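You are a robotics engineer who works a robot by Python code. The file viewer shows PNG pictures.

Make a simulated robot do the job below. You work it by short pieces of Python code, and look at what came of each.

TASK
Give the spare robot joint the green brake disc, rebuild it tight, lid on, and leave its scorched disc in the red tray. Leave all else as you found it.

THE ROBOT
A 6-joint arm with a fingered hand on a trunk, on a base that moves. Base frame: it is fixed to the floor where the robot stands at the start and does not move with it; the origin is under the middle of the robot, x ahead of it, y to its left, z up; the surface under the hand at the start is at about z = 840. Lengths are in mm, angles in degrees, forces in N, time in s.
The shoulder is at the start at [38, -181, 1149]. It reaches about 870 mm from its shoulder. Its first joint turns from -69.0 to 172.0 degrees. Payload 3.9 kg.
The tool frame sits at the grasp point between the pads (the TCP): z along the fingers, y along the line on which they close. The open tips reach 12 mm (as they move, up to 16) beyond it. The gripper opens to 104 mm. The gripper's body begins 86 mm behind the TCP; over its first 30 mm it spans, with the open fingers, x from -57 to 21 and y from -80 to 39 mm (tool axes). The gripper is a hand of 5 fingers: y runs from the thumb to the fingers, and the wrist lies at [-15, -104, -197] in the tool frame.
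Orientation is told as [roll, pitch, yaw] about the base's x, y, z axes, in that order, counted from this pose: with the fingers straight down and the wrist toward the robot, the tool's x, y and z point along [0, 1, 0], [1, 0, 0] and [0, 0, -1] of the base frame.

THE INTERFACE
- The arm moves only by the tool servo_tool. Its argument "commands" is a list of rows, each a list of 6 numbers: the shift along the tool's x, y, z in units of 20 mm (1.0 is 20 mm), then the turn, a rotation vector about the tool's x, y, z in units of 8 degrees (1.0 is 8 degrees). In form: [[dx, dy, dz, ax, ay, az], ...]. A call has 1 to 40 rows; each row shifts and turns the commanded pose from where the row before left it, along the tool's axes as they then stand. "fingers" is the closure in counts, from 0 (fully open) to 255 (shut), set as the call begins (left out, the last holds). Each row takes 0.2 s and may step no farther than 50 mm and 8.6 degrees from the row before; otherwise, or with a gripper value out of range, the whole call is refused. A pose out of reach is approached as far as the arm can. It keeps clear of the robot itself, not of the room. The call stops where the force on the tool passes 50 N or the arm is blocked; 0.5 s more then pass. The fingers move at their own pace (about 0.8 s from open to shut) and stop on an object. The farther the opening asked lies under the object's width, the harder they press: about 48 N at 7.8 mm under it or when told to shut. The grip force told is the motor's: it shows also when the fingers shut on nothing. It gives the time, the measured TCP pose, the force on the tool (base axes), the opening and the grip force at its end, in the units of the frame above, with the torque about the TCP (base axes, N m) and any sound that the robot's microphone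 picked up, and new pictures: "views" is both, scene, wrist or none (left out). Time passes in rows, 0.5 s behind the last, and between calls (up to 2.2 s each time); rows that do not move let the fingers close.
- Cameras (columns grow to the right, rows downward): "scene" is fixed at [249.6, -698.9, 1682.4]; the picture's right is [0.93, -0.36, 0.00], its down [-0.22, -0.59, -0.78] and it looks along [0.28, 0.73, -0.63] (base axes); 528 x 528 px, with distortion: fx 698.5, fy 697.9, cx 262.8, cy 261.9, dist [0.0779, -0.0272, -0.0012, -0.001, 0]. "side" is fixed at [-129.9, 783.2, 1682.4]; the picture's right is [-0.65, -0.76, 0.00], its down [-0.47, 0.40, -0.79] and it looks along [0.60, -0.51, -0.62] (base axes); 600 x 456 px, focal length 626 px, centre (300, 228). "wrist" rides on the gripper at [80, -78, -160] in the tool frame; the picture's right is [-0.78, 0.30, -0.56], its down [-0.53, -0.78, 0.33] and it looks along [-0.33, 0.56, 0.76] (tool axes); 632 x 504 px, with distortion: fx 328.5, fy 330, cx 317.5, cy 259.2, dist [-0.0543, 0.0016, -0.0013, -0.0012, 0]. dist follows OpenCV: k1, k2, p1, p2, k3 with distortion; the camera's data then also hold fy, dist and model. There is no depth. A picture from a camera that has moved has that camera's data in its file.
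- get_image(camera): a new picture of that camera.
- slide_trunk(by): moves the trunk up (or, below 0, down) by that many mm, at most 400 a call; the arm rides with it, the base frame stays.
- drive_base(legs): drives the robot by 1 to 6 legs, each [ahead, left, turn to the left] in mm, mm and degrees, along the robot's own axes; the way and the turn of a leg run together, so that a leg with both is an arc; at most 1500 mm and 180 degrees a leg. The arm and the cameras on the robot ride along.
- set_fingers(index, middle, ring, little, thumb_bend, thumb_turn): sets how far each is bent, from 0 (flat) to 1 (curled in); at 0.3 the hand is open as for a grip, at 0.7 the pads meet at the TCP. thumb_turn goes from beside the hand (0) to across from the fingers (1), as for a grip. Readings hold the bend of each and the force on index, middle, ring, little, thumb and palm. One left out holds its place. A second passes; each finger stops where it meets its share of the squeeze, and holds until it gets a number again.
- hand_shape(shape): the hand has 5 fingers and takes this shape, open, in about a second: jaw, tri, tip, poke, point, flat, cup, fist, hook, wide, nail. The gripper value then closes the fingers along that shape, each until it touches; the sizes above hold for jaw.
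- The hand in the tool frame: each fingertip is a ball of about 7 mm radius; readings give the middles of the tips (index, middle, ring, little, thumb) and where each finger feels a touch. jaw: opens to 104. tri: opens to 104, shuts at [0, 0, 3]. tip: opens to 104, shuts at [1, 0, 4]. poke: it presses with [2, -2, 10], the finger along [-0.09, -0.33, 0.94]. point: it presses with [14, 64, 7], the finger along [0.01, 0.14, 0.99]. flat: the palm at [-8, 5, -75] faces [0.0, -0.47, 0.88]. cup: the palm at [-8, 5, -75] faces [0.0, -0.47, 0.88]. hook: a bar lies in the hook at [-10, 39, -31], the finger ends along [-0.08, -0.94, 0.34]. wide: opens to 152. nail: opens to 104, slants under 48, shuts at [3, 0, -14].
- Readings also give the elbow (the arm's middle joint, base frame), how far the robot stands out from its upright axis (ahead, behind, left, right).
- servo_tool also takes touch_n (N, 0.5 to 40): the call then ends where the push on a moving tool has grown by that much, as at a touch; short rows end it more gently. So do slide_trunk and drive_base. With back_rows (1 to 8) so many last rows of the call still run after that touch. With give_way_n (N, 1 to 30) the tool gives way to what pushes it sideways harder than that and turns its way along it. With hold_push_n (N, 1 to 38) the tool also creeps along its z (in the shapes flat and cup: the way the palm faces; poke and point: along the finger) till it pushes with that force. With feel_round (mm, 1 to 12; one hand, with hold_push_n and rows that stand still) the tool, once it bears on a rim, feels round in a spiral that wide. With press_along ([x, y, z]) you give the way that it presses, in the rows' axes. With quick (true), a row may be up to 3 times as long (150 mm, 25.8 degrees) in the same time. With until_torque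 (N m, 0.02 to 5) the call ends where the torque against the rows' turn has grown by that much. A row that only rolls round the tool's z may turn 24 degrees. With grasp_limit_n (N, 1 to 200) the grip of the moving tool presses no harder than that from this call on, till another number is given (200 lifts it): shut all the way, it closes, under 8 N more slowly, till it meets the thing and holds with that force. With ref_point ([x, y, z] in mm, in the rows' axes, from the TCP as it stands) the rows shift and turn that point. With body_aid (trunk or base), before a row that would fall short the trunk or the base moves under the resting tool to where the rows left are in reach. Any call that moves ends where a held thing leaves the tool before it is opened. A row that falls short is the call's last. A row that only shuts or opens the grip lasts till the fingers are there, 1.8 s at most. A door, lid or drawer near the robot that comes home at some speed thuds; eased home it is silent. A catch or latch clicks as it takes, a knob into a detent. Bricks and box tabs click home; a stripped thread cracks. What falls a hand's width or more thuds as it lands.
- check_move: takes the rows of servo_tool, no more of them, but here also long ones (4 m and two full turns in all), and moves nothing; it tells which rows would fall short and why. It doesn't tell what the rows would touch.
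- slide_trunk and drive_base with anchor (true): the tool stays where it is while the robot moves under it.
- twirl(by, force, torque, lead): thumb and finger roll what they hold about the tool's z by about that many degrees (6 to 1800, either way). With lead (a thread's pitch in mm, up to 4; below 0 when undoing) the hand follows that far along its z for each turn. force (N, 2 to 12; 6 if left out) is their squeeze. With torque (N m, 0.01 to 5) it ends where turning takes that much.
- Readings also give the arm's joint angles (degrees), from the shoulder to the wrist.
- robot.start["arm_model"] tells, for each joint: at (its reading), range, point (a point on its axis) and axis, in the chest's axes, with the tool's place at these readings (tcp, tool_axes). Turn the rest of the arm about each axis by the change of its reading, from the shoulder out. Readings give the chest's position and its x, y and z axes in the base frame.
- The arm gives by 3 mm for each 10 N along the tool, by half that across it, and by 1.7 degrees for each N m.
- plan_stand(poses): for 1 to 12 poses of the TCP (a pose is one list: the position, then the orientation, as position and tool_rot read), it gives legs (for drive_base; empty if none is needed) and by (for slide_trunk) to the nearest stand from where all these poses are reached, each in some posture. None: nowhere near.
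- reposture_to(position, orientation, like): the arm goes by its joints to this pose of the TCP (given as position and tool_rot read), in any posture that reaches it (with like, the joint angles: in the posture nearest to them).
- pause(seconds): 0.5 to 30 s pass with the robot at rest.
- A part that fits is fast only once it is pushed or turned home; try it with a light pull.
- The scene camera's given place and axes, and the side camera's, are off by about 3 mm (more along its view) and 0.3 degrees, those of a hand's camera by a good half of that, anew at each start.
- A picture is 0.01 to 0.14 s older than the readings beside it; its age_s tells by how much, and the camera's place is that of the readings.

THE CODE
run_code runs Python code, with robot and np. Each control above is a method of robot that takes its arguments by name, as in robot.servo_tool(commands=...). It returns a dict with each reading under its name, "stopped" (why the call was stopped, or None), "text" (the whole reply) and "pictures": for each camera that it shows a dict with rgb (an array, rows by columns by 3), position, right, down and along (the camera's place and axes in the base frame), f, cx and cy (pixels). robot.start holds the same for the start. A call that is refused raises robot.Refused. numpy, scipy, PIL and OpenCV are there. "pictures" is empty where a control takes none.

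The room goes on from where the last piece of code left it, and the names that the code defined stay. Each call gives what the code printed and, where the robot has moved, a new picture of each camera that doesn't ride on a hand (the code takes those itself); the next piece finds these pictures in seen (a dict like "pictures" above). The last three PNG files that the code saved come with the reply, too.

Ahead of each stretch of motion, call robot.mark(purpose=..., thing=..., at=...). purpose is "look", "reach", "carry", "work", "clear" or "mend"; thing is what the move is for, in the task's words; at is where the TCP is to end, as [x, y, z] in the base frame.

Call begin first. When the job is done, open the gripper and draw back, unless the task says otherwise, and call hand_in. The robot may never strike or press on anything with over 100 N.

Request:
begin()

```text
The code runs in /workdir/runs/start0.
clock: 0.0
position: [485.6, -151.8, 935.1]
tool_rot: [0.3, -0.1, 0.2]
ft_force: [-0.4, 0.1, -0.4]
moment: [-0.03, 0.0, 0.03]
grip_width: 103.4
grip_force: 0.1
shape: jaw
bend: [0.3, 0.3, 0.3, 0.3, 0.3, 0.97]
finger forces: [0.0, 0.0, 0.1, 0.0, 0.0, 0.1]
fingertips: [[6.3, 57.8, 2.9], [-11.2, 59.4, 3.5], [-27.9, 58.7, 0.0], [-42.3, 57.7, -18.4], [0.3, -59.2, 0.9]]
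joint angles: [35.9, 14.1, 0.0, 123.8, -164.2, 115.4, -171.3]
elbow: [225.8, -263.0, 889.7]
trunk travel left (down, up): [-257.0, 200.0]
robot x, y, heading: [-1.2, 3.4, 0.2]
stands out: [562.0, 284.0, 284.0, 323.0]
chest position: [-0.2, -3.1, 1152.0]
chest axes: [[0.9942, 0.0002, -0.1072], [0.0, 1.0, 0.0022], [0.1072, -0.0022, 0.9942]]
at 0 s; pictures: scene, side
```

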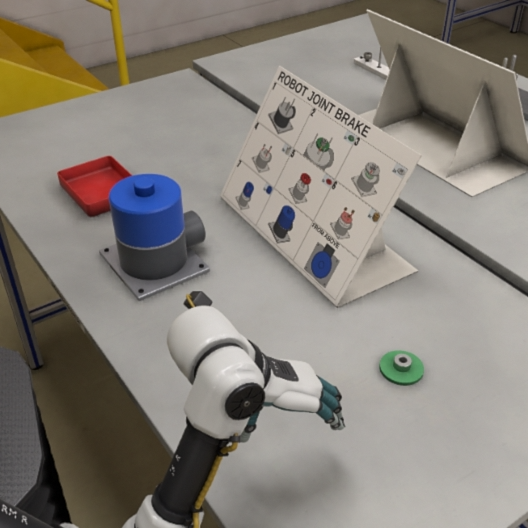

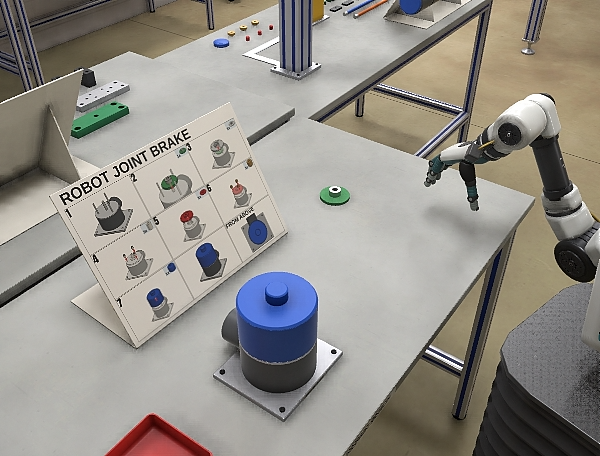

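```python
from PIL import Image
import cv2, os
print(robot.start.keys())
print(robot.start['arm_model'])
P=robot.start['pictures']
for k,v in P.items():
    print(k,{a:(b if a!='rgb' else b.shape) for a,b in v.items()})
def crop(im,box,s,name):
    im=Image.fromarray(im).crop(box); im=im.resize((im.width*s,im.height*s),Image.LANCZOS); im.save(name)
crop(P['scene']['rgb'],(210,55,430,315),5,'a.png')
crop(P['side']['rgb'],(40,90,300,360),5,'b.png')
w=robot.get_image(camera='wrist')
print(w.keys())
Image.fromarray(w['pictures']['wrist']['rgb']).save('c.png')
```

```text
dict_keys(['stopped', 'text', 'clock', 'position', 'tool_rot', 'ft_force', 'moment', 'grip_width', 'grip_force', 'shape', 'bend', 'finger forces', 'fingertips', 'joint angles', 'elbow', 'trunk travel left (down, up)', 'robot x, y, heading', 'stands out', 'chest position', 'chest axes', 'pictures', 'arm_model'])
{'at': [35.86, 14.1, 0.0, 123.78, -164.22, 115.41, -171.29], 'range': [[-66.0, 170.0], [-23.0, 147.0], [0.0, 0.0], [2.0, 144.0], [-164.0, 164.0], [-115.0, 115.0], [-172.0, 172.0]], 'point': [[38.0, -109.0, 1.2], [38.0, -178.7, 1.3], [94.5, -203.1, -76.6], [250.6, -259.9, -240.8], [312.7, -252.7, -160.9], [379.2, -163.4, 23.2], [416.8, -163.2, -16.9]], 'axis': [[-0.0002, -1.0, 0.0022], [-0.8095, -0.0011, -0.5871], [0.0, 0.0, 0.0], [-0.1433, -0.9694, 0.1994], [0.3564, 0.1374, 0.9242], [-0.1131, 0.9882, -0.1033], [0.6849, 0.0022, -0.7286]], 'slides': [False, False, False, False, False, False, False], 'tcp': [504.4, -147.9, -161.6], 'tool_axes': [[-0.0028, 1.0, 0.0004], [0.9941, 0.0027, 0.1085], [0.1085, 0.0007, -0.9941]]}
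scene {'position': array([ 249.6, -698.9, 1682.4]), 'right': array([ 0.934 , -0.3572,  0.    ]), 'down': array([-0.2237, -0.5851, -0.7795]), 'along': array([ 0.2784,  0.7281, -0.6264]), 'f': 698.5, 'cx': 262.8, 'cy': 261.9, 'fy': 697.9, 'dist': array([ 0.0779, -0.0272, -0.0012, -0.001 ,  0.    ]), 'model': 'radial', 'age_s': 0.107, 'rgb': (528, 528, 3)}
wrist {'position': array([ 408.6,  -73.7, 1094.4]), 'right': array([ 0.2968, -0.7785,  0.5529]), 'down': array([-0.776 , -0.5342, -0.3355]), 'along': array([ 0.5565, -0.3294, -0.7627]), 'f': 328.5, 'cx': 317.5, 'cy': 259.2, 'fy': 330.0, 'dist': array([-0.0543,  0.0016, -0.0013, -0.0012,  0.    ]), 'model': 'radial', 'age_s': 0.111, 'rgb': (504, 632, 3)}
side {'position': array([-129.9,  783.2, 1682.4]), 'right': array([-0.6461, -0.7632,  0.    ]), 'down': array([-0.4708,  0.3986, -0.787 ]), 'along': array([ 0.6007, -0.5085, -0.6169]), 'f': 626.4, 'cx': 300.0, 'cy': 228.0, 'age_s': 0.129, 'rgb': (456, 600, 3)}
dict_keys(['stopped', 'text', 'taken', 'pictures'])
at 0 s; pictures: a.png, b.png, c.png
```

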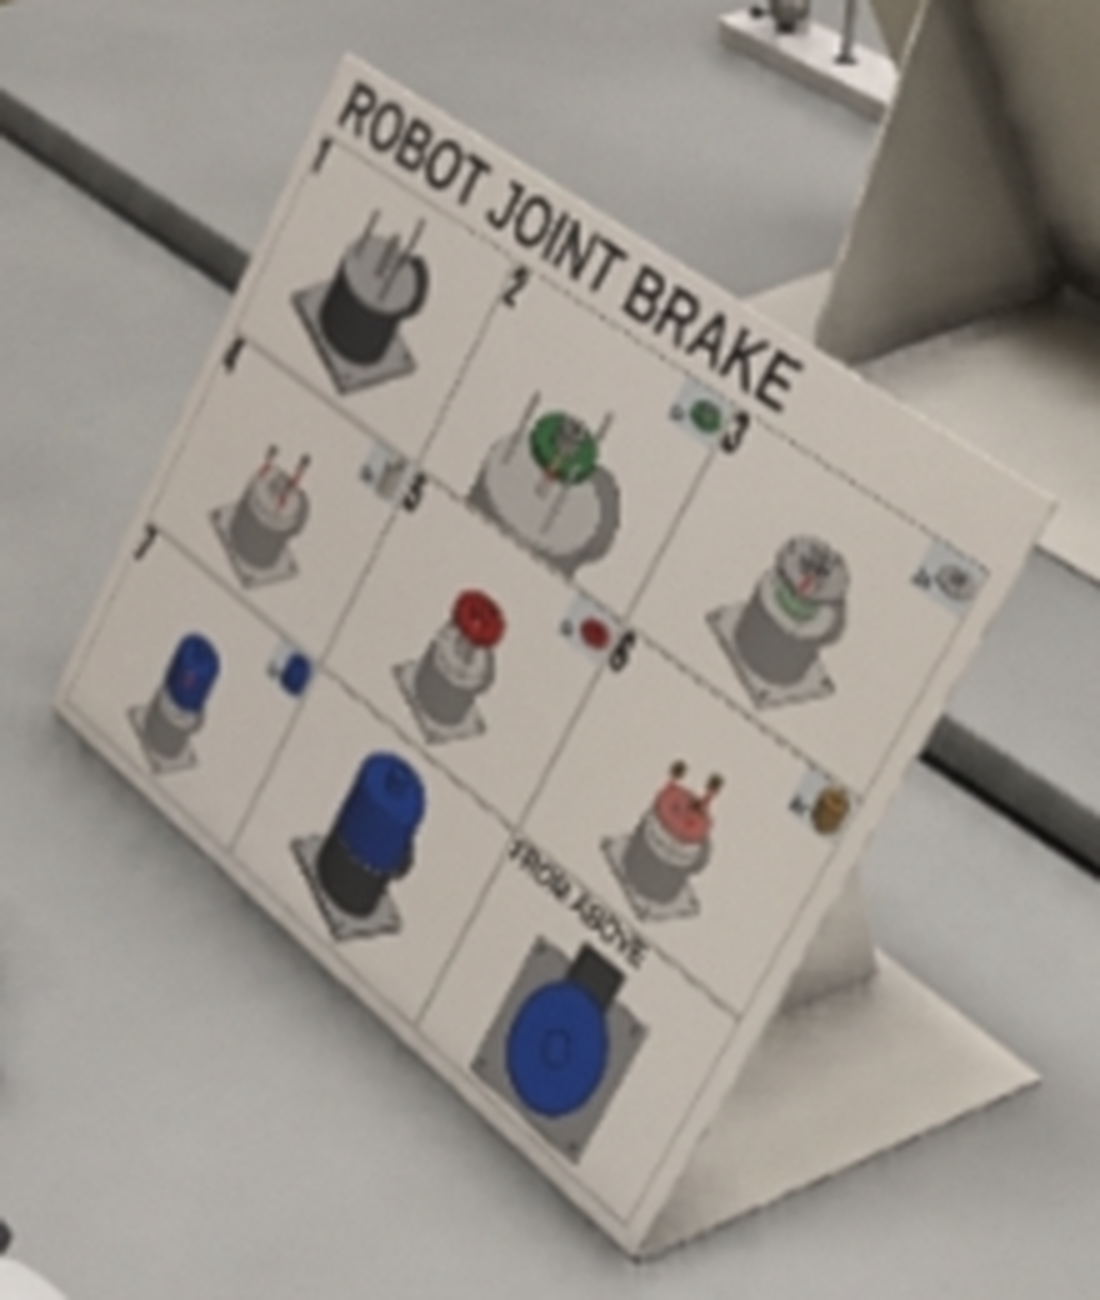

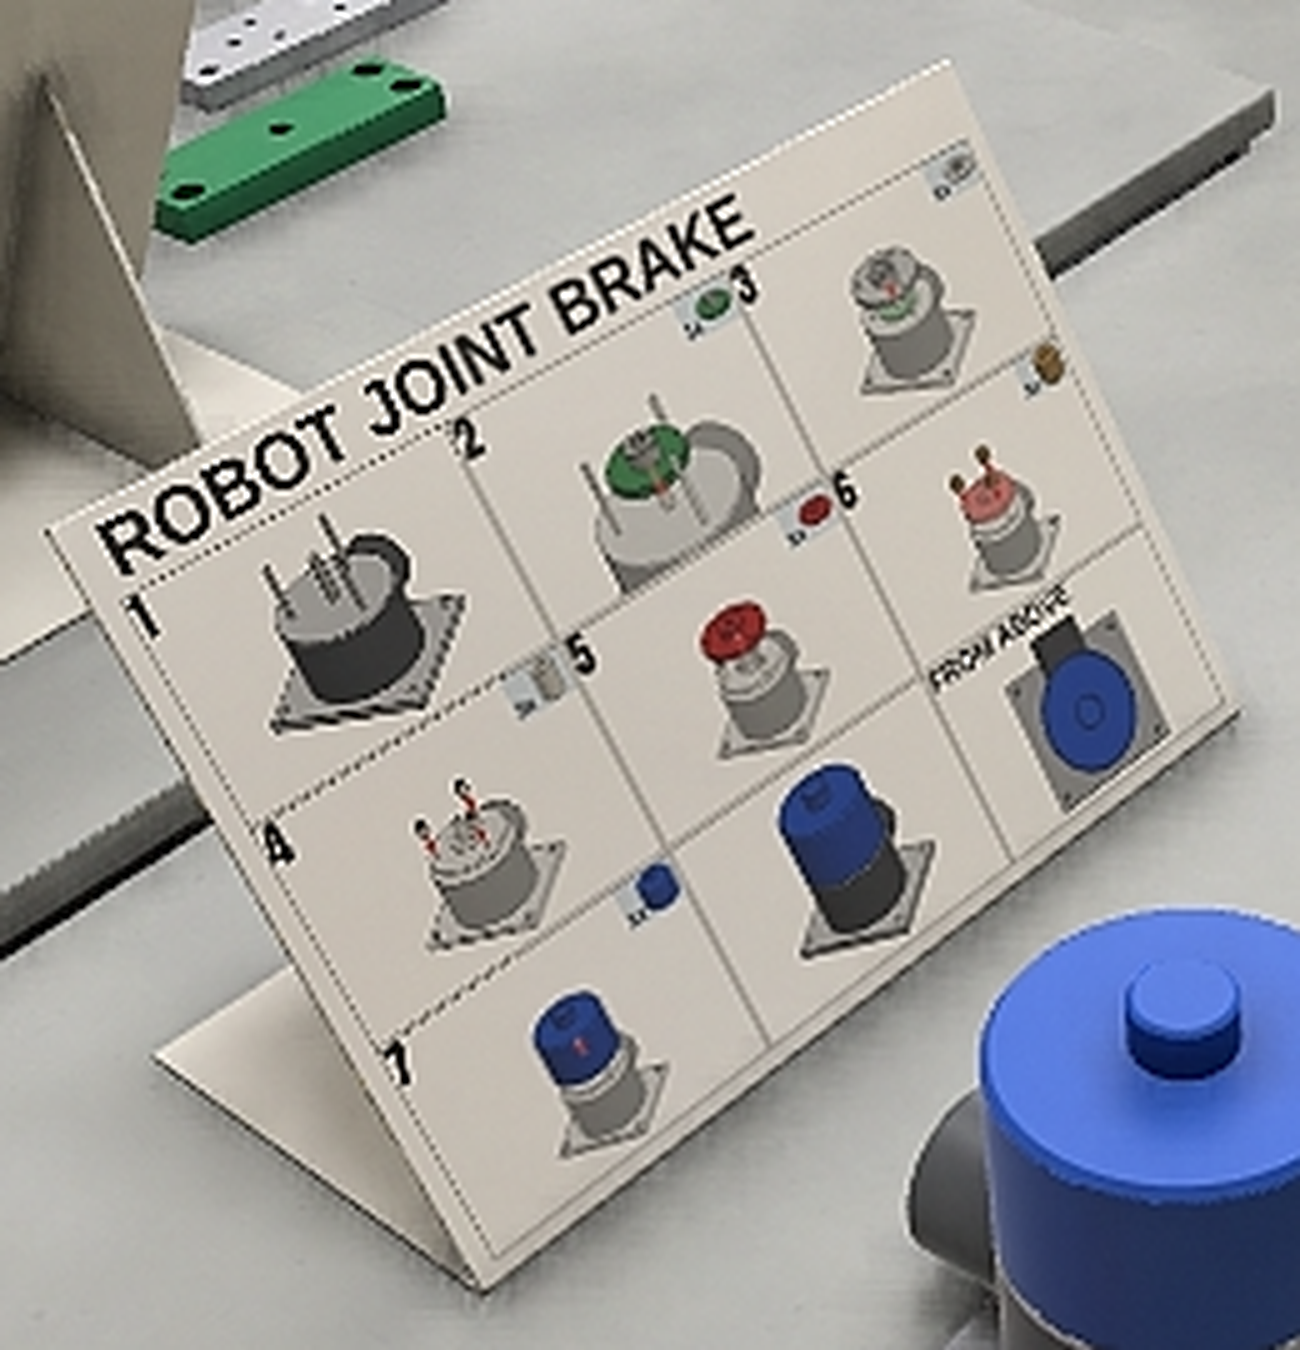

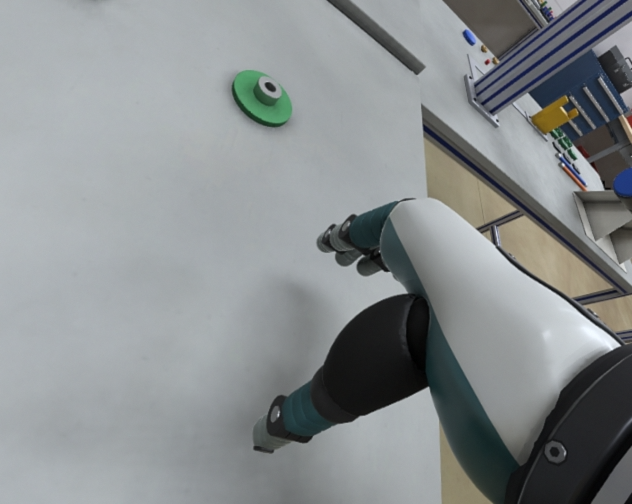

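```python
from scipy.spatial.transform import Rotation as Rot
from scipy.optimize import least_squares
np.set_printoptions(precision=2,suppress=True,linewidth=160)
def camR(c):
    R=np.array([c['right'],c['down'],c['along']],float)
    U,S,Vt=np.linalg.svd(R); return U@Vt
def camK(c): return np.array([[c['f'],0,c['cx']],[0,c.get('fy',c['f']),c['cy']],[0,0,1.]])
def camD(c): return np.array(c.get('dist',np.zeros(5)),float)
def proj(c,X):
    X=np.atleast_2d(np.array(X,float)); Xc=(X-c['position'])@camR(c).T
    x=Xc[:,0]/Xc[:,2]; y=Xc[:,1]/Xc[:,2]; k1,k2,p1,p2,k3=camD(c); r2=x*x+y*y
    f=1+k1*r2+k2*r2*r2+k3*r2**3
    xd=x*f+2*p1*x*y+p2*(r2+2*x*x); yd=y*f+p1*(r2+2*y*y)+2*p2*x*y
    K=camK(c); return np.c_[K[0,0]*xd+K[0,2],K[1,1]*yd+K[1,2]]
def ray(c,uv):
    p=cv2.undistortPoints(np.array(uv,float).reshape(-1,1,2),camK(c),camD(c)).reshape(-1,2)
    d=np.c_[p,np.ones(len(p))]@camR(c); return d/np.linalg.norm(d,axis=1,keepdims=True)
def onz(c,uv,z):
    d=ray(c,uv); t=(z-c['position'][2])/d[:,2]; return c['position']+d*t[:,None]
def tri(obs):
    A=np.zeros((3,3)); b=np.zeros(3)
    for c,uv in obs:
        d=ray(c,uv)[0]; M=np.eye(3)-np.outer(d,d); A+=M; b+=M@c['position']
    X=np.linalg.solve(A,b); return X,[ (proj(c,X)[0]-uv).round(1) for c,uv in obs]
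def grab(cam,n=1):
    L=[robot.get_image(camera=cam)['pictures'][cam] for i in range(n)]
    c=dict(L[-1]); c['rgb']=np.mean([l['rgb'].astype(float) for l in L],0).round().astype(np.uint8); return c
from PIL import ImageDraw
def zoom(c,box,s,name=None,pts=None,lines=None,grid=10,gain=None):
    a=c['rgb']
    if gain: a=(255*(a/255.)**gain).astype(np.uint8)
    box=[int(b) for b in box]
    im=Image.fromarray(a).crop(box); im=im.resize((im.width*s,im.height*s),Image.BICUBIC); d=ImageDraw.Draw(im)
    T=lambda u,v:((u-box[0]+.5)*s,(v-box[1]+.5)*s)
    if grid:
        for u in range((box[0]//grid+1)*grid,box[2],grid):
            x=T(u,0)[0]; d.line([x,0,x,8],fill=(255,255,0)); d.text((x+2,8),str(u),fill=(255,255,0))
        for v in range((box[1]//grid+1)*grid,box[3],grid):
            y=T(0,v)[1]; d.line([0,y,8,y],fill=(255,255,0)); d.text((10,y-5),str(v),fill=(255,255,0))
    if pts is not None:
        for u,v in proj(c,pts):
            x,y=T(u,v); d.line([x-4,y,x+4,y],fill=(255,0,255)); d.line([x,y-4,x,y+4],fill=(255,0,255))
    if lines is not None:
        for L in lines:
            for u,v in proj(c,L):
                x,y=T(u,v); d.ellipse([x-.8,y-.8,x+.8,y+.8],fill=(255,255,0))
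    if name: im.save(name)
    return im
def circ(C,r,n=60):
    a=np.linspace(0,2*np.pi,n,endpoint=False); return np.array(C,float)+np.c_[r*np.cos(a),r*np.sin(a),0*a]
S0=grab('scene',6); D0=grab('side',6); W0=grab('wrist',3)
zoom(S0,(50,145,220,305),6,'a.png'); zoom(D0,(200,260,360,425),6,'b.png'); zoom(W0,(220,55,305,140),8,'c.png')
```

```text
at 0 s; pictures: a.png, b.png, c.png
```

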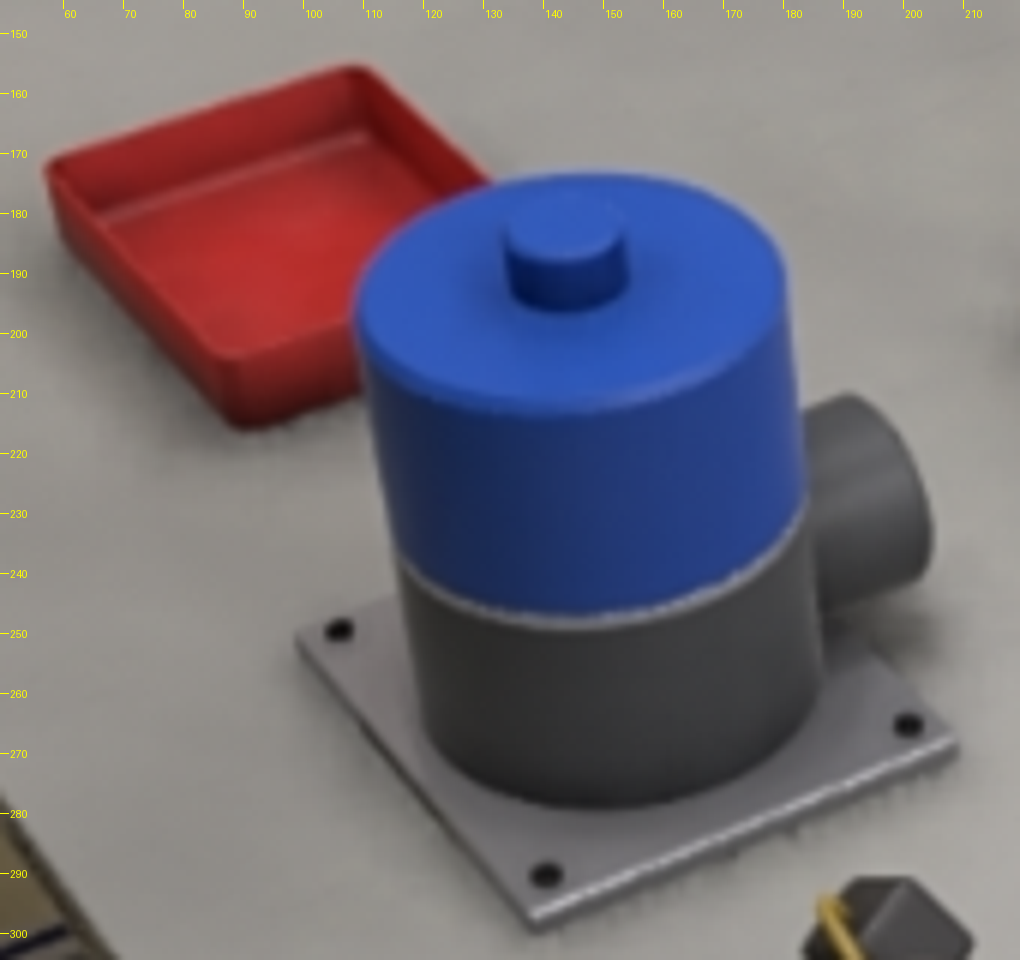

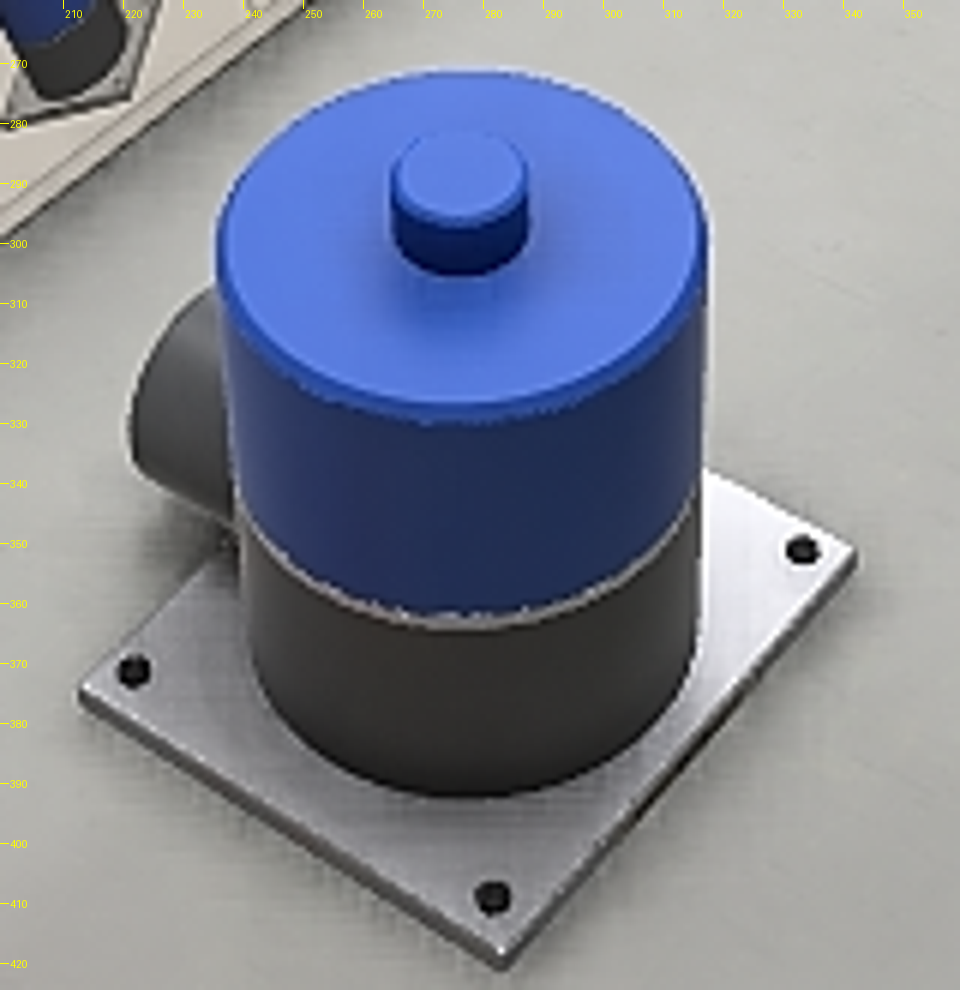

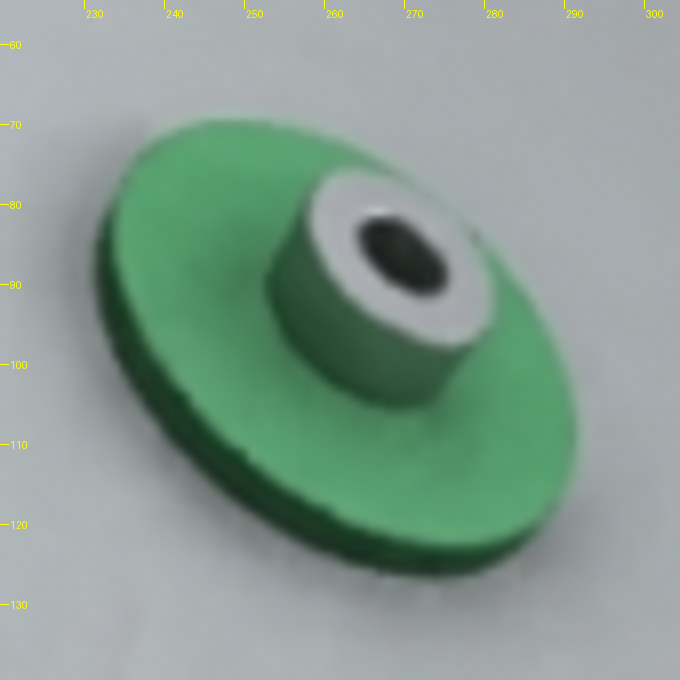

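```python
print('knob',tri([(S0,(143.5,182)),(D0,(276,289.3))]))
print('s-+',tri([(S0,(106,249.3)),(D0,(281.5,408.7))]))
print('s--',tri([(S0,(140.5,290.3)),(D0,(333,351))]))
print(onz(S0,[(106,249.3),(140.5,290.3),(200.8,265.3)],848)); print(onz(D0,[(281.5,408.7),(333,351),(221.7,371)],848))
zoom(S0,(370,340,435,395),12,'a.png'); zoom(D0,(310,175,360,215),16,'b.png')
im=Image.new('RGB',(1056+1200,1056)); im.paste(zoom(S0,(0,0,528,528),2,grid=50),(0,0)); im.paste(zoom(D0,(0,0,600,456),2,grid=50),(1056,0)); im.save('c.png')
```

```text
knob (array([ 428.14,  360.24, 1016.04]), [array([-0.5,  0.5]), array([-0.6, -0.6])])
s-+ (array([349.52, 416.24, 847.54]), [array([-0.2,  0.2]), array([-0.3, -0.3])])
s-- (array([384.04, 273.84, 847.18]), [array([-0.2,  0.2]), array([-0.2, -0.2])])
[[350.02 416.08 848.  ]
 [384.34 273.21 848.  ]
 [507.11 303.26 848.  ]]
[[348.59 416.41 848.  ]
 [383.   274.36 848.  ]
 [471.33 445.79 848.  ]]
at 0 s; pictures: a.png, b.png
```

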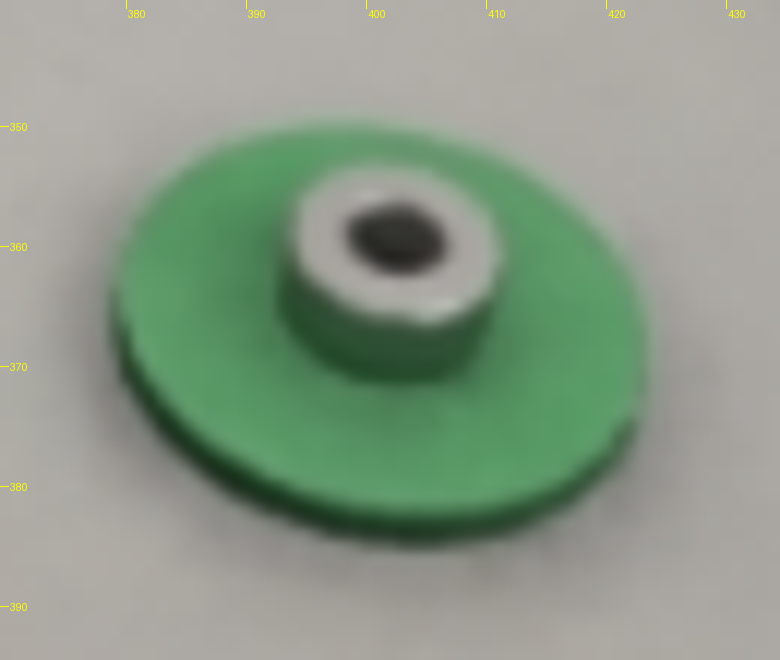

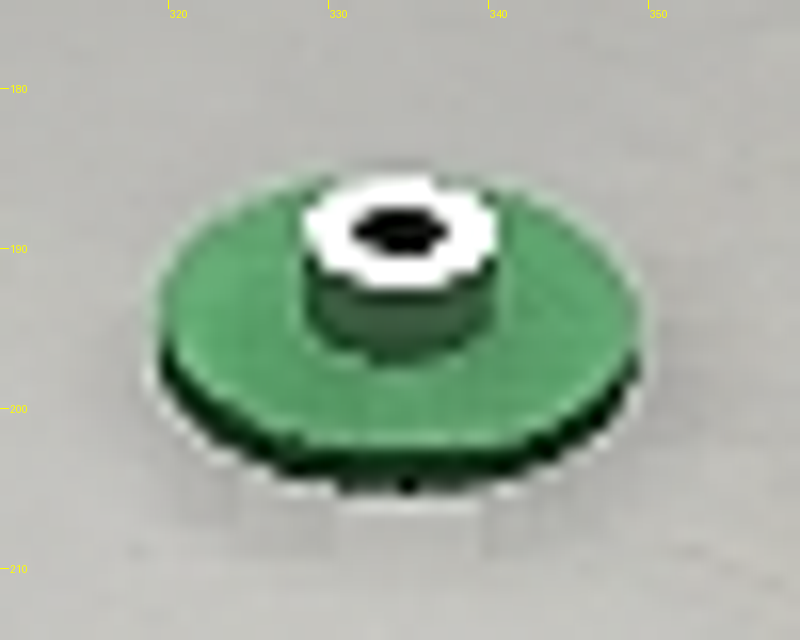

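```python
print('hub',tri([(S0,(402.5,359.4)),(D0,(334.4,188.9)),(W0,(269.8,86.4))]))
print('hub2',tri([(S0,(402.5,359.4)),(D0,(334.4,188.9))]))
J=np.array([428.1,360.2])
def jc(r,z,n=60): return circ([J[0],J[1],z],r,n)
L=[jc(15,1016),jc(15,1000),jc(58,1000),jc(58,921),jc(58,847)]
zoom(S0,(90,160,220,305),7,'a.png',lines=L); zoom(D0,(200,260,360,425),6,'b.png',lines=L)
print('tray',onz(S0,[(57,171),(109,155),(87,204)],865))
print('tray side',onz(D0,[(152,413),(213,455),(104,455)],865))
print('board S',onz(S0,[(221,197),(337,306),(418,270)],840))
print('board D',onz(D0,[(136,348),(288,232),(70,301)],840))
print('board top',tri([(S0,(279,66)),(D0,(49,195))]),tri([(S0,(421,155)),(D0,(229,102))]))
print('table edge D',onz(D0,[(345,455),(535,197),(297,116)],840))
print('table edge S',onz(S0,[(0,207),(100,349),(180,468),(0,117),(190,69)],840))
```

```text
hub (array([735.31, -51.68, 857.91]), [array([-0.8, -0.6]), array([-0.7, -0.2]), array([1.1, 2.2])])
hub2 (array([735.41, -53.3 , 857.17]), [array([-0.3,  0.4]), array([-0.2, -0.3])])
tray [[303.26 712.39 865.  ]
 [423.66 742.14 865.  ]
 [341.54 559.7  865.  ]]
tray side [[461.3  580.65 865.  ]
 [341.1  549.37 865.  ]
 [442.98 669.71 865.  ]]
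board S [[619.67 523.24 840.  ]
 [702.76 115.55 840.  ]
 [889.52 152.38 840.  ]]
board D [[615.92 528.26 840.  ]
 [696.43 117.67 840.  ]
 [801.01 567.05 840.  ]]
board top (array([ 764.94,  556.92, 1100.38]), [array([-0. ,  0.1]), array([-0.1, -0.1])]) (array([ 848.03,  144.78, 1100.05]), [array([-0.3,  0.5]), array([-0.2, -0.4])])
table edge D [[ 228.36  392.04  840.  ]
 [ 426.29 -404.07  840.  ]
 [1087.18 -236.01  840.  ]]
table edge S [[ 172.98  650.13  840.  ]
 [ 289.4   160.92  840.  ]
 [ 351.01 -109.33  840.  ]
 [ 209.7  1069.09  840.  ]
 [ 746.19 1190.65  840.  ]]
at 0 s; pictures: a.png, b.png
```

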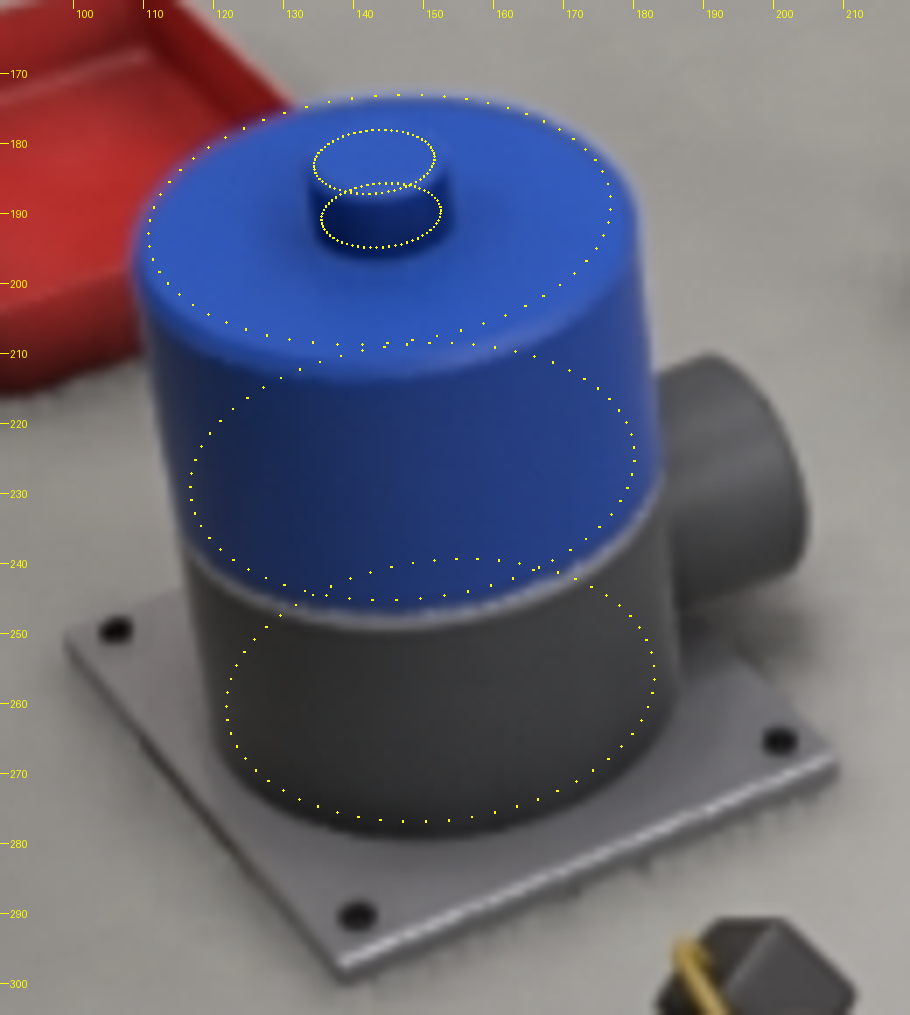

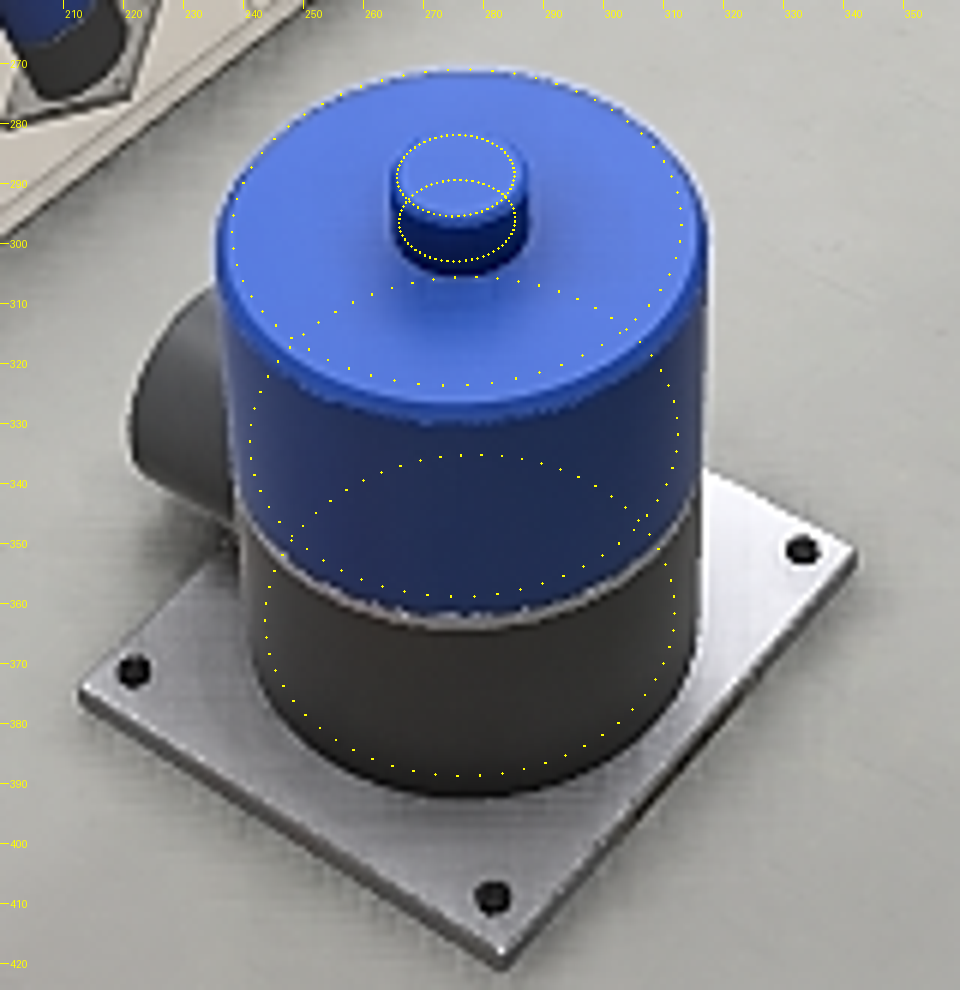

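```python
AM=robot.start['arm_model']
q0=np.array(AM['at']); QR=np.array(AM['range']); PT=np.array(AM['point']); AX=np.array(AM['axis'])
IDX=[0,1,3,4,5,6]
def orth(R):
    U,S,Vt=np.linalg.svd(np.array(R,float)); return U@Vt
T0R=orth(np.array(AM['tool_axes']).T); T0p=np.array(AM['tcp'])
RD=np.array([[0,1,0],[1,0,0],[0,0,-1.]]).T
def rpy2R(r): return Rot.from_euler('xyz',r,degrees=True).as_matrix()@RD
def R2rpy(R): return Rot.from_matrix(R@RD.T).as_euler('xyz',degrees=True)
def rod(a,t):
    a=a/np.linalg.norm(a); K=np.array([[0,-a[2],a[1]],[a[2],0,-a[0]],[-a[1],a[0],0]]); return np.eye(3)+np.sin(t)*K+(1-np.cos(t))*K@K
def fk(q,full=False):
    R=np.eye(3); p=np.zeros(3); pts=[];axs=[]
    for i in IDX:
        pts.append(R@PT[i]+p); axs.append(R@AX[i])
        Ri=rod(AX[i],np.radians(q[i]-q0[i])); pi=PT[i]-Ri@PT[i]
        p=R@pi+p; R=R@Ri
    if full: return R@T0p+p,R@T0R,np.array(pts),np.array(axs)
    return R@T0p+p,R@T0R
def ik(p,R,chest,qi,it=60):
    cp,cR=chest; pl=cR.T@(np.array(p,float)-cp); Rl=cR.T@R; q=np.array(qi,float)
    for k in range(it):
        x,Rx,pts,axs=fk(q,True)
        e=np.r_[pl-x,200*Rot.from_matrix(Rl@Rx.T).as_rotvec()]
        if np.linalg.norm(e)<0.05: break
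        Jm=np.vstack([np.cross(axs,x-pts).T,200*axs.T])
        dq=np.linalg.solve(Jm.T@Jm+25*np.eye(6),Jm.T@e); m=np.abs(dq).max()
        if m>0.3: dq*=0.3/m
        q[IDX]+=np.degrees(dq)
    return q,np.linalg.norm(e)
def margin(q): return np.min(np.minimum(q[IDX]-QR[IDX,0],QR[IDX,1]-q[IDX]))
def chest_of(r): return np.array(r['chest position'],float),orth(np.array(r['chest axes']).T)
CH0=chest_of(robot.start)
q,e=ik(robot.start['position'],rpy2R(robot.start['tool_rot']),CH0,q0); print(q,e)
qn=np.array([35,14,0,110,16,-110,9.])
q,e=ik(robot.start['position'],rpy2R(robot.start['tool_rot']),CH0,qn); print('flip',q,e)
for dz in (0,200):
  ch=(CH0[0]+[0,0,dz],CH0[1])
  for name,p in (('knob',[428,360,1100]),('nut',[428,360,960]),('disc',[735,-53,850]),('tray',[382,647,860])):
    for yaw in (-15,15,45,75,105):
        out=[]
        for qi in (q0,qn):
            q,e=ik(p,rpy2R([0,0,yaw]),ch,qi); out.append(f'{q[IDX].round(0)} e{e:.0f} m{margin(q):.0f}')
        print(dz,name,yaw,*out)
print(robot.plan_stand(poses=[[428,360,1100,0,0,14],[428,360,930,0,0,14],[735,-53,850,0,0,14],[382,647,860,0,0,45]]))
```

```text
[  35.69   14.5     0.    123.34 -163.73  114.72 -171.09] 0.01876396142101413
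flip [  35.64  -22.16    0.    121.87  -23.39 -112.    -12.23] 0.007324270838079713
0 knob -15 [ 103.  -57.   27. -211.  106. -120.] e0 m-47 [118. -65.   3. -17. -95.  78.] e3 m-42
0 knob 15 [  69.  -65.   63. -228.   99. -166.] e0 m-64 [  -9. -109.   43. -133.  -62.   34.] e0 m-86
0 knob 45 [  68.  -58.   66. -205.   99. -191.] e0 m-41 [ 71. -69.  53. -32. -92.   1.] e0 m-46
0 knob 75 [  79.  -48.   52. -174.   98. -210.] e0 m-38 [ 79. -61.  53.  -3. -98. -22.] e0 m-38
0 knob 105 [ 108.  -40.    3. -140.   85. -242.] e0 m-70 [ 97. -51.  33.  30. -98. -43.] e0 m-28
0 nut -15 [  47.  -71.   54. -259.   88. -133.] e0 m-95 [ 60. -70.  24. -70. -87.  74.] e0 m-47
0 nut 15 [  12.  -87.   75. -266.   58. -180.] e5 m-102 [ -12.  -97.   51. -127.  -48.   34.] e0 m-74
0 nut 45 [  25.  -73.   79. -229.   74. -214.] e0 m-65 [ 32. -77.  57. -57. -69. -12.] e0 m-54
0 nut 75 [  48.  -54.   65. -193.   90. -226.] e0 m-54 [ 49. -66.  57. -23. -85. -37.] e0 m-43
0 nut 105 [  70.  -43.   35. -164.   90. -245.] e0 m-73 [ 69. -55.  42.   8. -94. -55.] e0 m-32
0 disc -15 [  65.   -8.   46. -198.   71. -159.] e0 m-34 [ 67. -19.  34. -29. -65.  34.] e0 m4
0 disc 15 [  66.   -3.   41. -173.   65. -194.] e0 m-22 [ 66. -15.  42.  -5. -65.  -4.] e0 m8
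0 disc 45 [  81.    1.    7. -150.   58. -236.] e9 m-64 [ 83.  -9.  13.  22. -61. -42.] e1 m11
0 disc 75 [  79.    2.   11. -145.   76. -262.] e55 m-90 [ 82.  -6.  18.  31. -78. -70.] e47 m16
0 disc 105 [  89.    2.   -8. -148.   85. -293.] e104 m-121 [ 80.  -6.  24.  31. -99. -92.] e98 m16
0 tray -15 [  69.  -57.   25. -223.  117.  -68.] e397 m-59 [  63.  -65.   -5.  -57. -130.  126.] e499 m-42
0 tray 15 [-108. -122.  -13. -416.   79. -104.] e315 m-252 [ 62. -64.  -5. -70. -99.  85.] e423 m-41
0 tray 45 [ -87. -126.   11. -393.   56. -124.] e299 m-229 [ -85. -117.   28. -226.  -51.   74.] e314 m-94
0 tray 75 [  81.  -50.    3. -194.   51. -171.] e256 m-30 [ -95. -118.   16. -213.  -31.   24.] e215 m-95
0 tray 105 [  70.  -48.   14. -184.   53. -211.] e258 m-39 [ 72. -56.  12. -11. -57. -16.] e301 m-33
200 knob -15 [  38.  -70.   53. -264.   80. -130.] e0 m-100 [ 50. -68.  21. -78. -81.  78.] e0 m-45
200 knob 15 [   0.  -88.   74. -270.   47. -179.] e0 m-106 [ 19. -77.  47. -90. -58.  32.] e0 m-54
200 knob 45 [  18.  -70.   77. -227.   67. -216.] e0 m-63 [ 24. -75.  56. -60. -61. -14.] e0 m-52
200 knob 75 [  40.  -53.   65. -194.   84. -231.] e0 m-59 [ 42. -65.  55. -26. -78. -41.] e0 m-42
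200 knob 105 [  64.  -43.   34. -167.   86. -249.] e0 m-77 [ 63. -55.  39.   5. -88. -59.] e0 m-32
200 nut -15 [-100. -126.   10. -414.   68.  -89.] e40 m-250 [ 59. -58.  -8. -75. -71. 102.] e45 m-35
200 nut 15 [  17.  -62.   60. -248.   50. -166.] e0 m-84 [ 24. -62.  32. -86. -49.  47.] e0 m-39
200 nut 45 [ -69. -114.   60. -204.   -1. -313.] e2 m-141 [ 23. -62.  44. -54. -47.  -7.] e0 m-39
200 nut 75 [  36.  -45.   49. -188.   65. -235.] e0 m-63 [ 37. -57.  42. -21. -60. -43.] e0 m-34
200 nut 105 [  68.  -38.    3. -160.   59. -259.] e20 m-87 [ 71. -48.   5.  15. -60. -67.] e17 m-25
200 disc -15 [  57.   -7.   29. -199.   45. -153.] e36 m-35 [ 58. -16.  17. -33. -39.  43.] e46 m7
200 disc 15 [  56.   -2.   25. -172.   37. -198.] e36 m-26 [ 63. -12.  12.  -5. -32.  -3.] e43 m10
200 disc 45 [  71.    1.   -9. -146.   33. -247.] e71 m-75 [ 67.  -8.  11.  21. -43. -47.] e66 m9
200 disc 75 [  73.    2.   -9. -143.   52. -275.] e108 m-103 [ 67.  -6.  16.  32. -58. -79.] e89 m14
200 disc 105 [  72.    1.   -2. -149.   74. -296.] e152 m-124 [ 65.  -5.  23.  28. -84. -98.] e147 m18
200 tray -15 [  29.  -57.   37. -277.  108. -107.] e487 m-113 [  29.  -54.    6. -108. -120.  100.] e559 m-31
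200 tray 15 [  31.  -54.   33. -267.   88. -124.] e443 m-103 [ 35. -54.   2. -98. -83.  84.] e445 m-31
200 tray 45 [  37.  -50.   28. -244.   63. -151.] e360 m-80 [ 49. -52. -10. -76. -57.  62.] e382 m-29
200 tray 75 [  46.  -45.   15. -211.   45. -191.] e304 m-47 [ 41. -52.  11. -46. -48.   5.] e341 m-29
200 tray 105 [  43.  -42.   25. -196.   58. -218.] e332 m-46 [ 50. -50.   3. -23. -50. -25.] e360 m-27
{'stopped': None, 'text': 'legs: [[-75.0, 150.0, 0.0], [0.0, 0.0, 60.0]]\nby: 100.0', 'legs': [[-75.0, 150.0, 0.0], [0.0, 0.0, 60.0]], 'by': 100.0, 'pictures': {}}
at 0 s; pictures: scene, side
```

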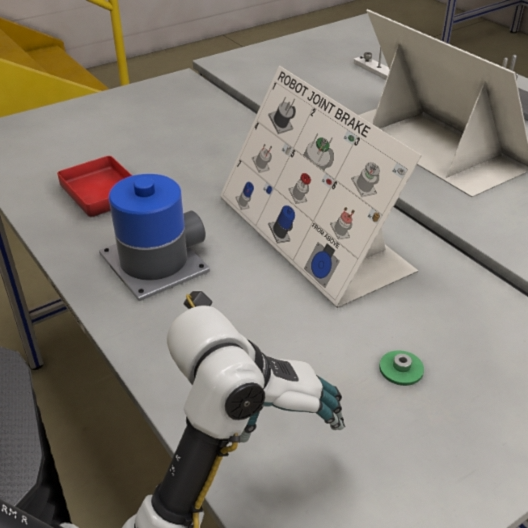

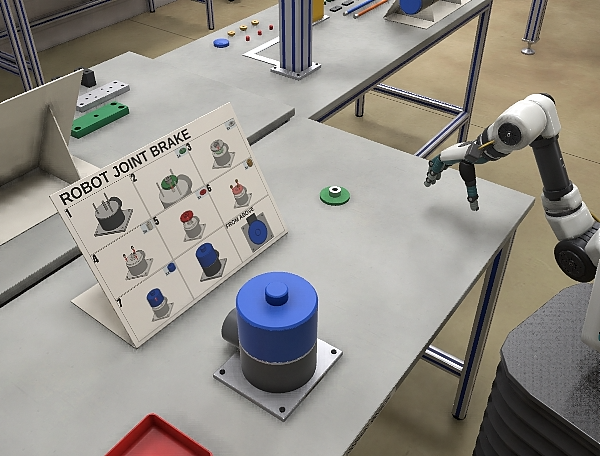

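```python
def best(p,yaw,ch,post):
    seeds=[np.array([60,20,0,70,-140,80,-150.]),np.array([60,20,0,70,140,80,150.])] if post=='A' else [np.array([60,10,0,70,0,-70,0.])]
    b=-999;bq=None
    for qi in seeds:
        q,e=ik(p,rpy2R([0,0,yaw]),ch,qi,40)
        if e<0.5 and (q[5]>0)==(post=='A'):
            m=margin(q)
            if m>b: b=m;bq=q
    return b,bq
import time
t=time.time()
for post in 'AB':
  for dz in (100,200):
    ch=(CH0[0]+[0,0,dz],CH0[1])
    print('posture',post,'dz',dz,' cells: min margin at z 850/960/1100; yaw 0')
    ys=[50,-50,-150,-250,-350,-450,-550]
    print('      ',*[f'{y:^12d}' for y in ys])
    for x in (350,450,550,650,750):
        row=[]
        for y in ys:
            ms=[best([x,y,z],0,ch,post)[0] for z in (850,960,1100)]
            row.append('/'.join(f'{m:3.0f}' if m>-99 else '  .' for m in ms)+' ')
        print(f'{x:5d} ',*row)
print(time.time()-t)
```

```text
posture A dz 100  cells: min margin at z 850/960/1100; yaw 0
            50          -50          -150         -250         -350         -450         -550    
  350    ./  ./  .   -3/  ./  .   -5/ -2/-26   15/  6/  6    5/  ./  .    ./  ./  .    ./  ./  . 
  450  -20/-47/  .   -4/  1/-10   -6/ -1/-14    6/ 14/  5    4/ 14/ 12  -13/  ./  .  -40/  ./  . 
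  550   -7/ -9/-11   -6/ -4/ -3   -8/ -6/ -5   -6/ -2/ -1  -13/ -7/ -6  -27/-19/-17  -50/-39/-35 
  650  -17/-14/-13  -10/ -9/ -9  -10/-10/-10  -15/-12/-12  -25/-20/-19  -44/-34/-31    ./  ./-42 
  750    ./  ./  .    ./-13/-12    ./-12/-12    ./-21/-19    ./  ./-31    ./  ./  .    ./  ./  . 
posture A dz 200  cells: min margin at z 850/960/1100; yaw 0
            50          -50          -150         -250         -350         -450         -550    
  350  -19/  ./  .   -7/ -5/  .   -8/ -4/ -4    7/ 13/  4   12/  ./  .  -17/  ./  .  -61/  ./  . 
  450   -7/-21/  .   -7/ -3/ -1   -8/ -6/  1   -3/  7/ 15   -9/  5/ 15  -29/-11/  .  -58/-39/  . 
  550  -13/ -6/-11   -9/ -6/ -4   -9/ -8/ -6  -12/ -6/ -1  -22/-12/ -6  -42/-26/-18  -81/-49/-37 
  650  -25/-17/-13  -13/-10/ -9  -12/-10/ -9  -21/-15/-12  -38/-25/-19    ./-42/-32    ./  ./  . 
  750    ./  ./  .    ./  ./-12    ./-13/-12    ./  ./-20    ./  ./-34    ./  ./  .    ./  ./  . 
posture B dz 100  cells: min margin at z 850/960/1100; yaw 0
            50          -50          -150         -250         -350         -450         -550    
  350    ./  ./  .  -45/  ./  .   -9/-19/-15    7/ -6/  .    ./  ./  .    ./  ./  .    ./  ./  . 
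  450  -37/-57/  .  -21/-31/-32    2/ -3/ -9   24/ 10/-17   27/ 16/ 11   37/  ./  .   53/  ./  . 
  550  -18/-25/-26   -7/-12/-13    9/  6/  0   27/ 17/ -3   41/ 24/  4   48/ 35/ 16   53/ 40/ 22 
  650   -7/-10/-11    2/ -1/ -1   13/ 12/ 12   26/ 26/ 12   38/ 32/ 16   47/ 38/ 22    ./ 21/ 27 
  750    ./  ./  .    ./  6/  6    ./ 15/ 15    ./ 25/ 25    ./ 11/ 24    ./  ./  .    ./  ./  . 
posture B dz 200  cells: min margin at z 850/960/1100; yaw 0
            50          -50          -150         -250         -350         -450         -550    
  350  -39/  ./  .  -22/-48/  .    1/-10/-20   23/  6/-10   28/  ./  .   39/  ./  .   41/  ./  . 
  450  -22/-39/-70  -10/-22/-33    7/  1/ -4   27/ 22/  2   42/ 26/ 13   52/ 36/  .   70/ 52/  . 
  550  -11/-19/-26   -1/ -7/-13   11/  9/  6   26/ 27/ 11   40/ 39/ 18   51/ 47/ 30   38/ 52/ 36 
  650   -2/ -7/-11    5/  1/ -1   15/ 13/ 12   25/ 26/ 24   36/ 38/ 27    ./ 47/ 33    ./  ./ 29 
  750    ./  ./  .    ./  ./  6    ./ 15/ 15    ./  ./ 25    ./  ./ 24    ./  ./  .    ./  ./  . 
3.14736270904541
at 0 s; pictures: none, as the robot has not moved
```

```python
UA=np.radians(13.7); eu=np.array([np.cos(UA),np.sin(UA)]); ev=np.array([-np.sin(UA),np.cos(UA)])
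def uv(u,v): return u*eu+v*ev
def Rz(d): return Rot.from_euler('z',d,degrees=True).as_matrix()
def chest_at(x,y,h,dz): return (np.array([x,y,0])+Rz(h)@(CH0[0]+[0,0,dz]),Rz(h)@CH0[1])
def mB(p,yaw,ch):
    q,e=ik(p,rpy2R([0,0,yaw]),ch,np.array([60,20,0,70,0,-70,0.]),30)
    return (margin(q) if e<0.5 and q[5]<-12 else -99),q
res=[]
t=time.time()
for h in (35,45,55,65,75):
  for u in (-50,-100):
    for v in (50,125,200,275,350):
        x,y=uv(u,v); ch=chest_at(x,y,h,190)
        ys=range(h-60,h+61,15)
        mj=[min(mB([428,360,z],yy,ch)[0] for z in (925,1110)) for yy in ys]
        ok=[yy for yy,m in zip(ys,mj) if m>6]
        mt=max((min(mB([382,640,z],yy,ch)[0] for z in (855,980)),yy) for yy in range(h-15,h+46,15))
        mg=max((mB([735,-53,850],yy,ch)[0],yy) for yy in range(-45,31,15))
        print(h,u,v,'joint',round(max(mj)),(ok[0],ok[-1]) if ok else None,'tray',round(mt[0]),mt[1],'green',round(mg[0]),mg[1])
print(time.time()-t)
```

```text
35 -50 50 joint 4 None tray -99 80 green 33 0
35 -50 125 joint 4 None tray -99 80 green -99 30
35 -50 200 joint 5 None tray -99 80 green -99 30
35 -50 275 joint 8 (-10, 5) tray 0 80 green -99 30
35 -50 350 joint 20 (35, 95) tray 6 80 green -99 30
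35 -100 50 joint 10 (80, 95) tray -99 80 green -99 30
35 -100 125 joint 11 (50, 80) tray -99 80 green -99 30
35 -100 200 joint 12 (20, 65) tray -99 80 green -99 30
35 -100 275 joint 10 (-25, 80) tray 2 65 green -99 30
35 -100 350 joint 16 (20, 95) tray 11 80 green -99 30
45 -50 50 joint 7 (60, 75) tray -99 90 green 48 0
45 -50 125 joint 7 (30, 45) tray -99 90 green 37 0
45 -50 200 joint 8 (0, 90) tray 7 90 green -99 30
45 -50 275 joint 22 (45, 105) tray 13 90 green -99 30
45 -50 350 joint 30 (15, 105) tray 21 90 green -99 30
45 -100 50 joint 13 (45, 105) tray -99 90 green -99 30
45 -100 125 joint 13 (-15, 90) tray -99 90 green -99 30
45 -100 200 joint 10 (0, 90) tray -99 90 green -99 30
45 -100 275 joint 24 (30, 105) tray 17 90 green -99 30
45 -100 350 joint 35 (15, 105) tray 25 90 green -99 30
55 -50 50 joint 10 (10, 55) tray -99 100 green 58 0
55 -50 125 joint 13 (70, 115) tray 9 70 green 48 0
55 -50 200 joint 28 (55, 115) tray 20 100 green 16 -15
55 -50 275 joint -1 None tray 24 85 green -99 30
55 -50 350 joint -99 None tray 28 70 green -99 30
55 -100 50 joint 13 (-5, 100) tray -99 100 green 25 0
55 -100 125 joint 14 (10, 115) tray -99 100 green -99 30
55 -100 200 joint 28 (40, 115) tray 21 85 green -99 30
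55 -100 275 joint 38 (115, 115) tray 28 100 green -99 30
55 -100 350 joint -99 None tray 32 70 green -99 30
65 -50 50 joint 18 (65, 125) tray -99 110 green 59 -30
65 -50 125 joint 31 (50, 125) tray 25 95 green 50 -30
65 -50 200 joint -10 None tray 31 95 green 29 -15
65 -50 275 joint -99 None tray 31 65 green -99 30
65 -50 350 joint -99 None tray 36 95 green -99 30
65 -100 50 joint 20 (35, 125) tray -99 110 green 39 0
65 -100 125 joint 35 (35, 125) tray 21 65 green -99 30
65 -100 200 joint -2 None tray 34 95 green -99 30
65 -100 275 joint -99 None tray 35 65 green -99 30
65 -100 350 joint -99 None tray 38 80 green -99 30
75 -50 50 joint 36 (45, 135) tray 27 75 green 25 -30
75 -50 125 joint -99 None tray 35 90 green 37 -45
75 -50 200 joint -99 None tray 35 90 green -99 30
75 -50 275 joint -99 None tray 41 105 green -99 30
75 -50 350 joint -99 None tray 40 120 green -99 30
75 -100 50 joint 40 (45, 135) tray -99 120 green 43 0
75 -100 125 joint -99 None tray 38 90 green -99 30
75 -100 200 joint -99 None tray 39 75 green -99 30
75 -100 275 joint -99 None tray 43 90 green -99 30
75 -100 350 joint -99 None tray 45 105 green -99 30
5.34171986579895
at 0 s; pictures: none, as the robot has not moved
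```

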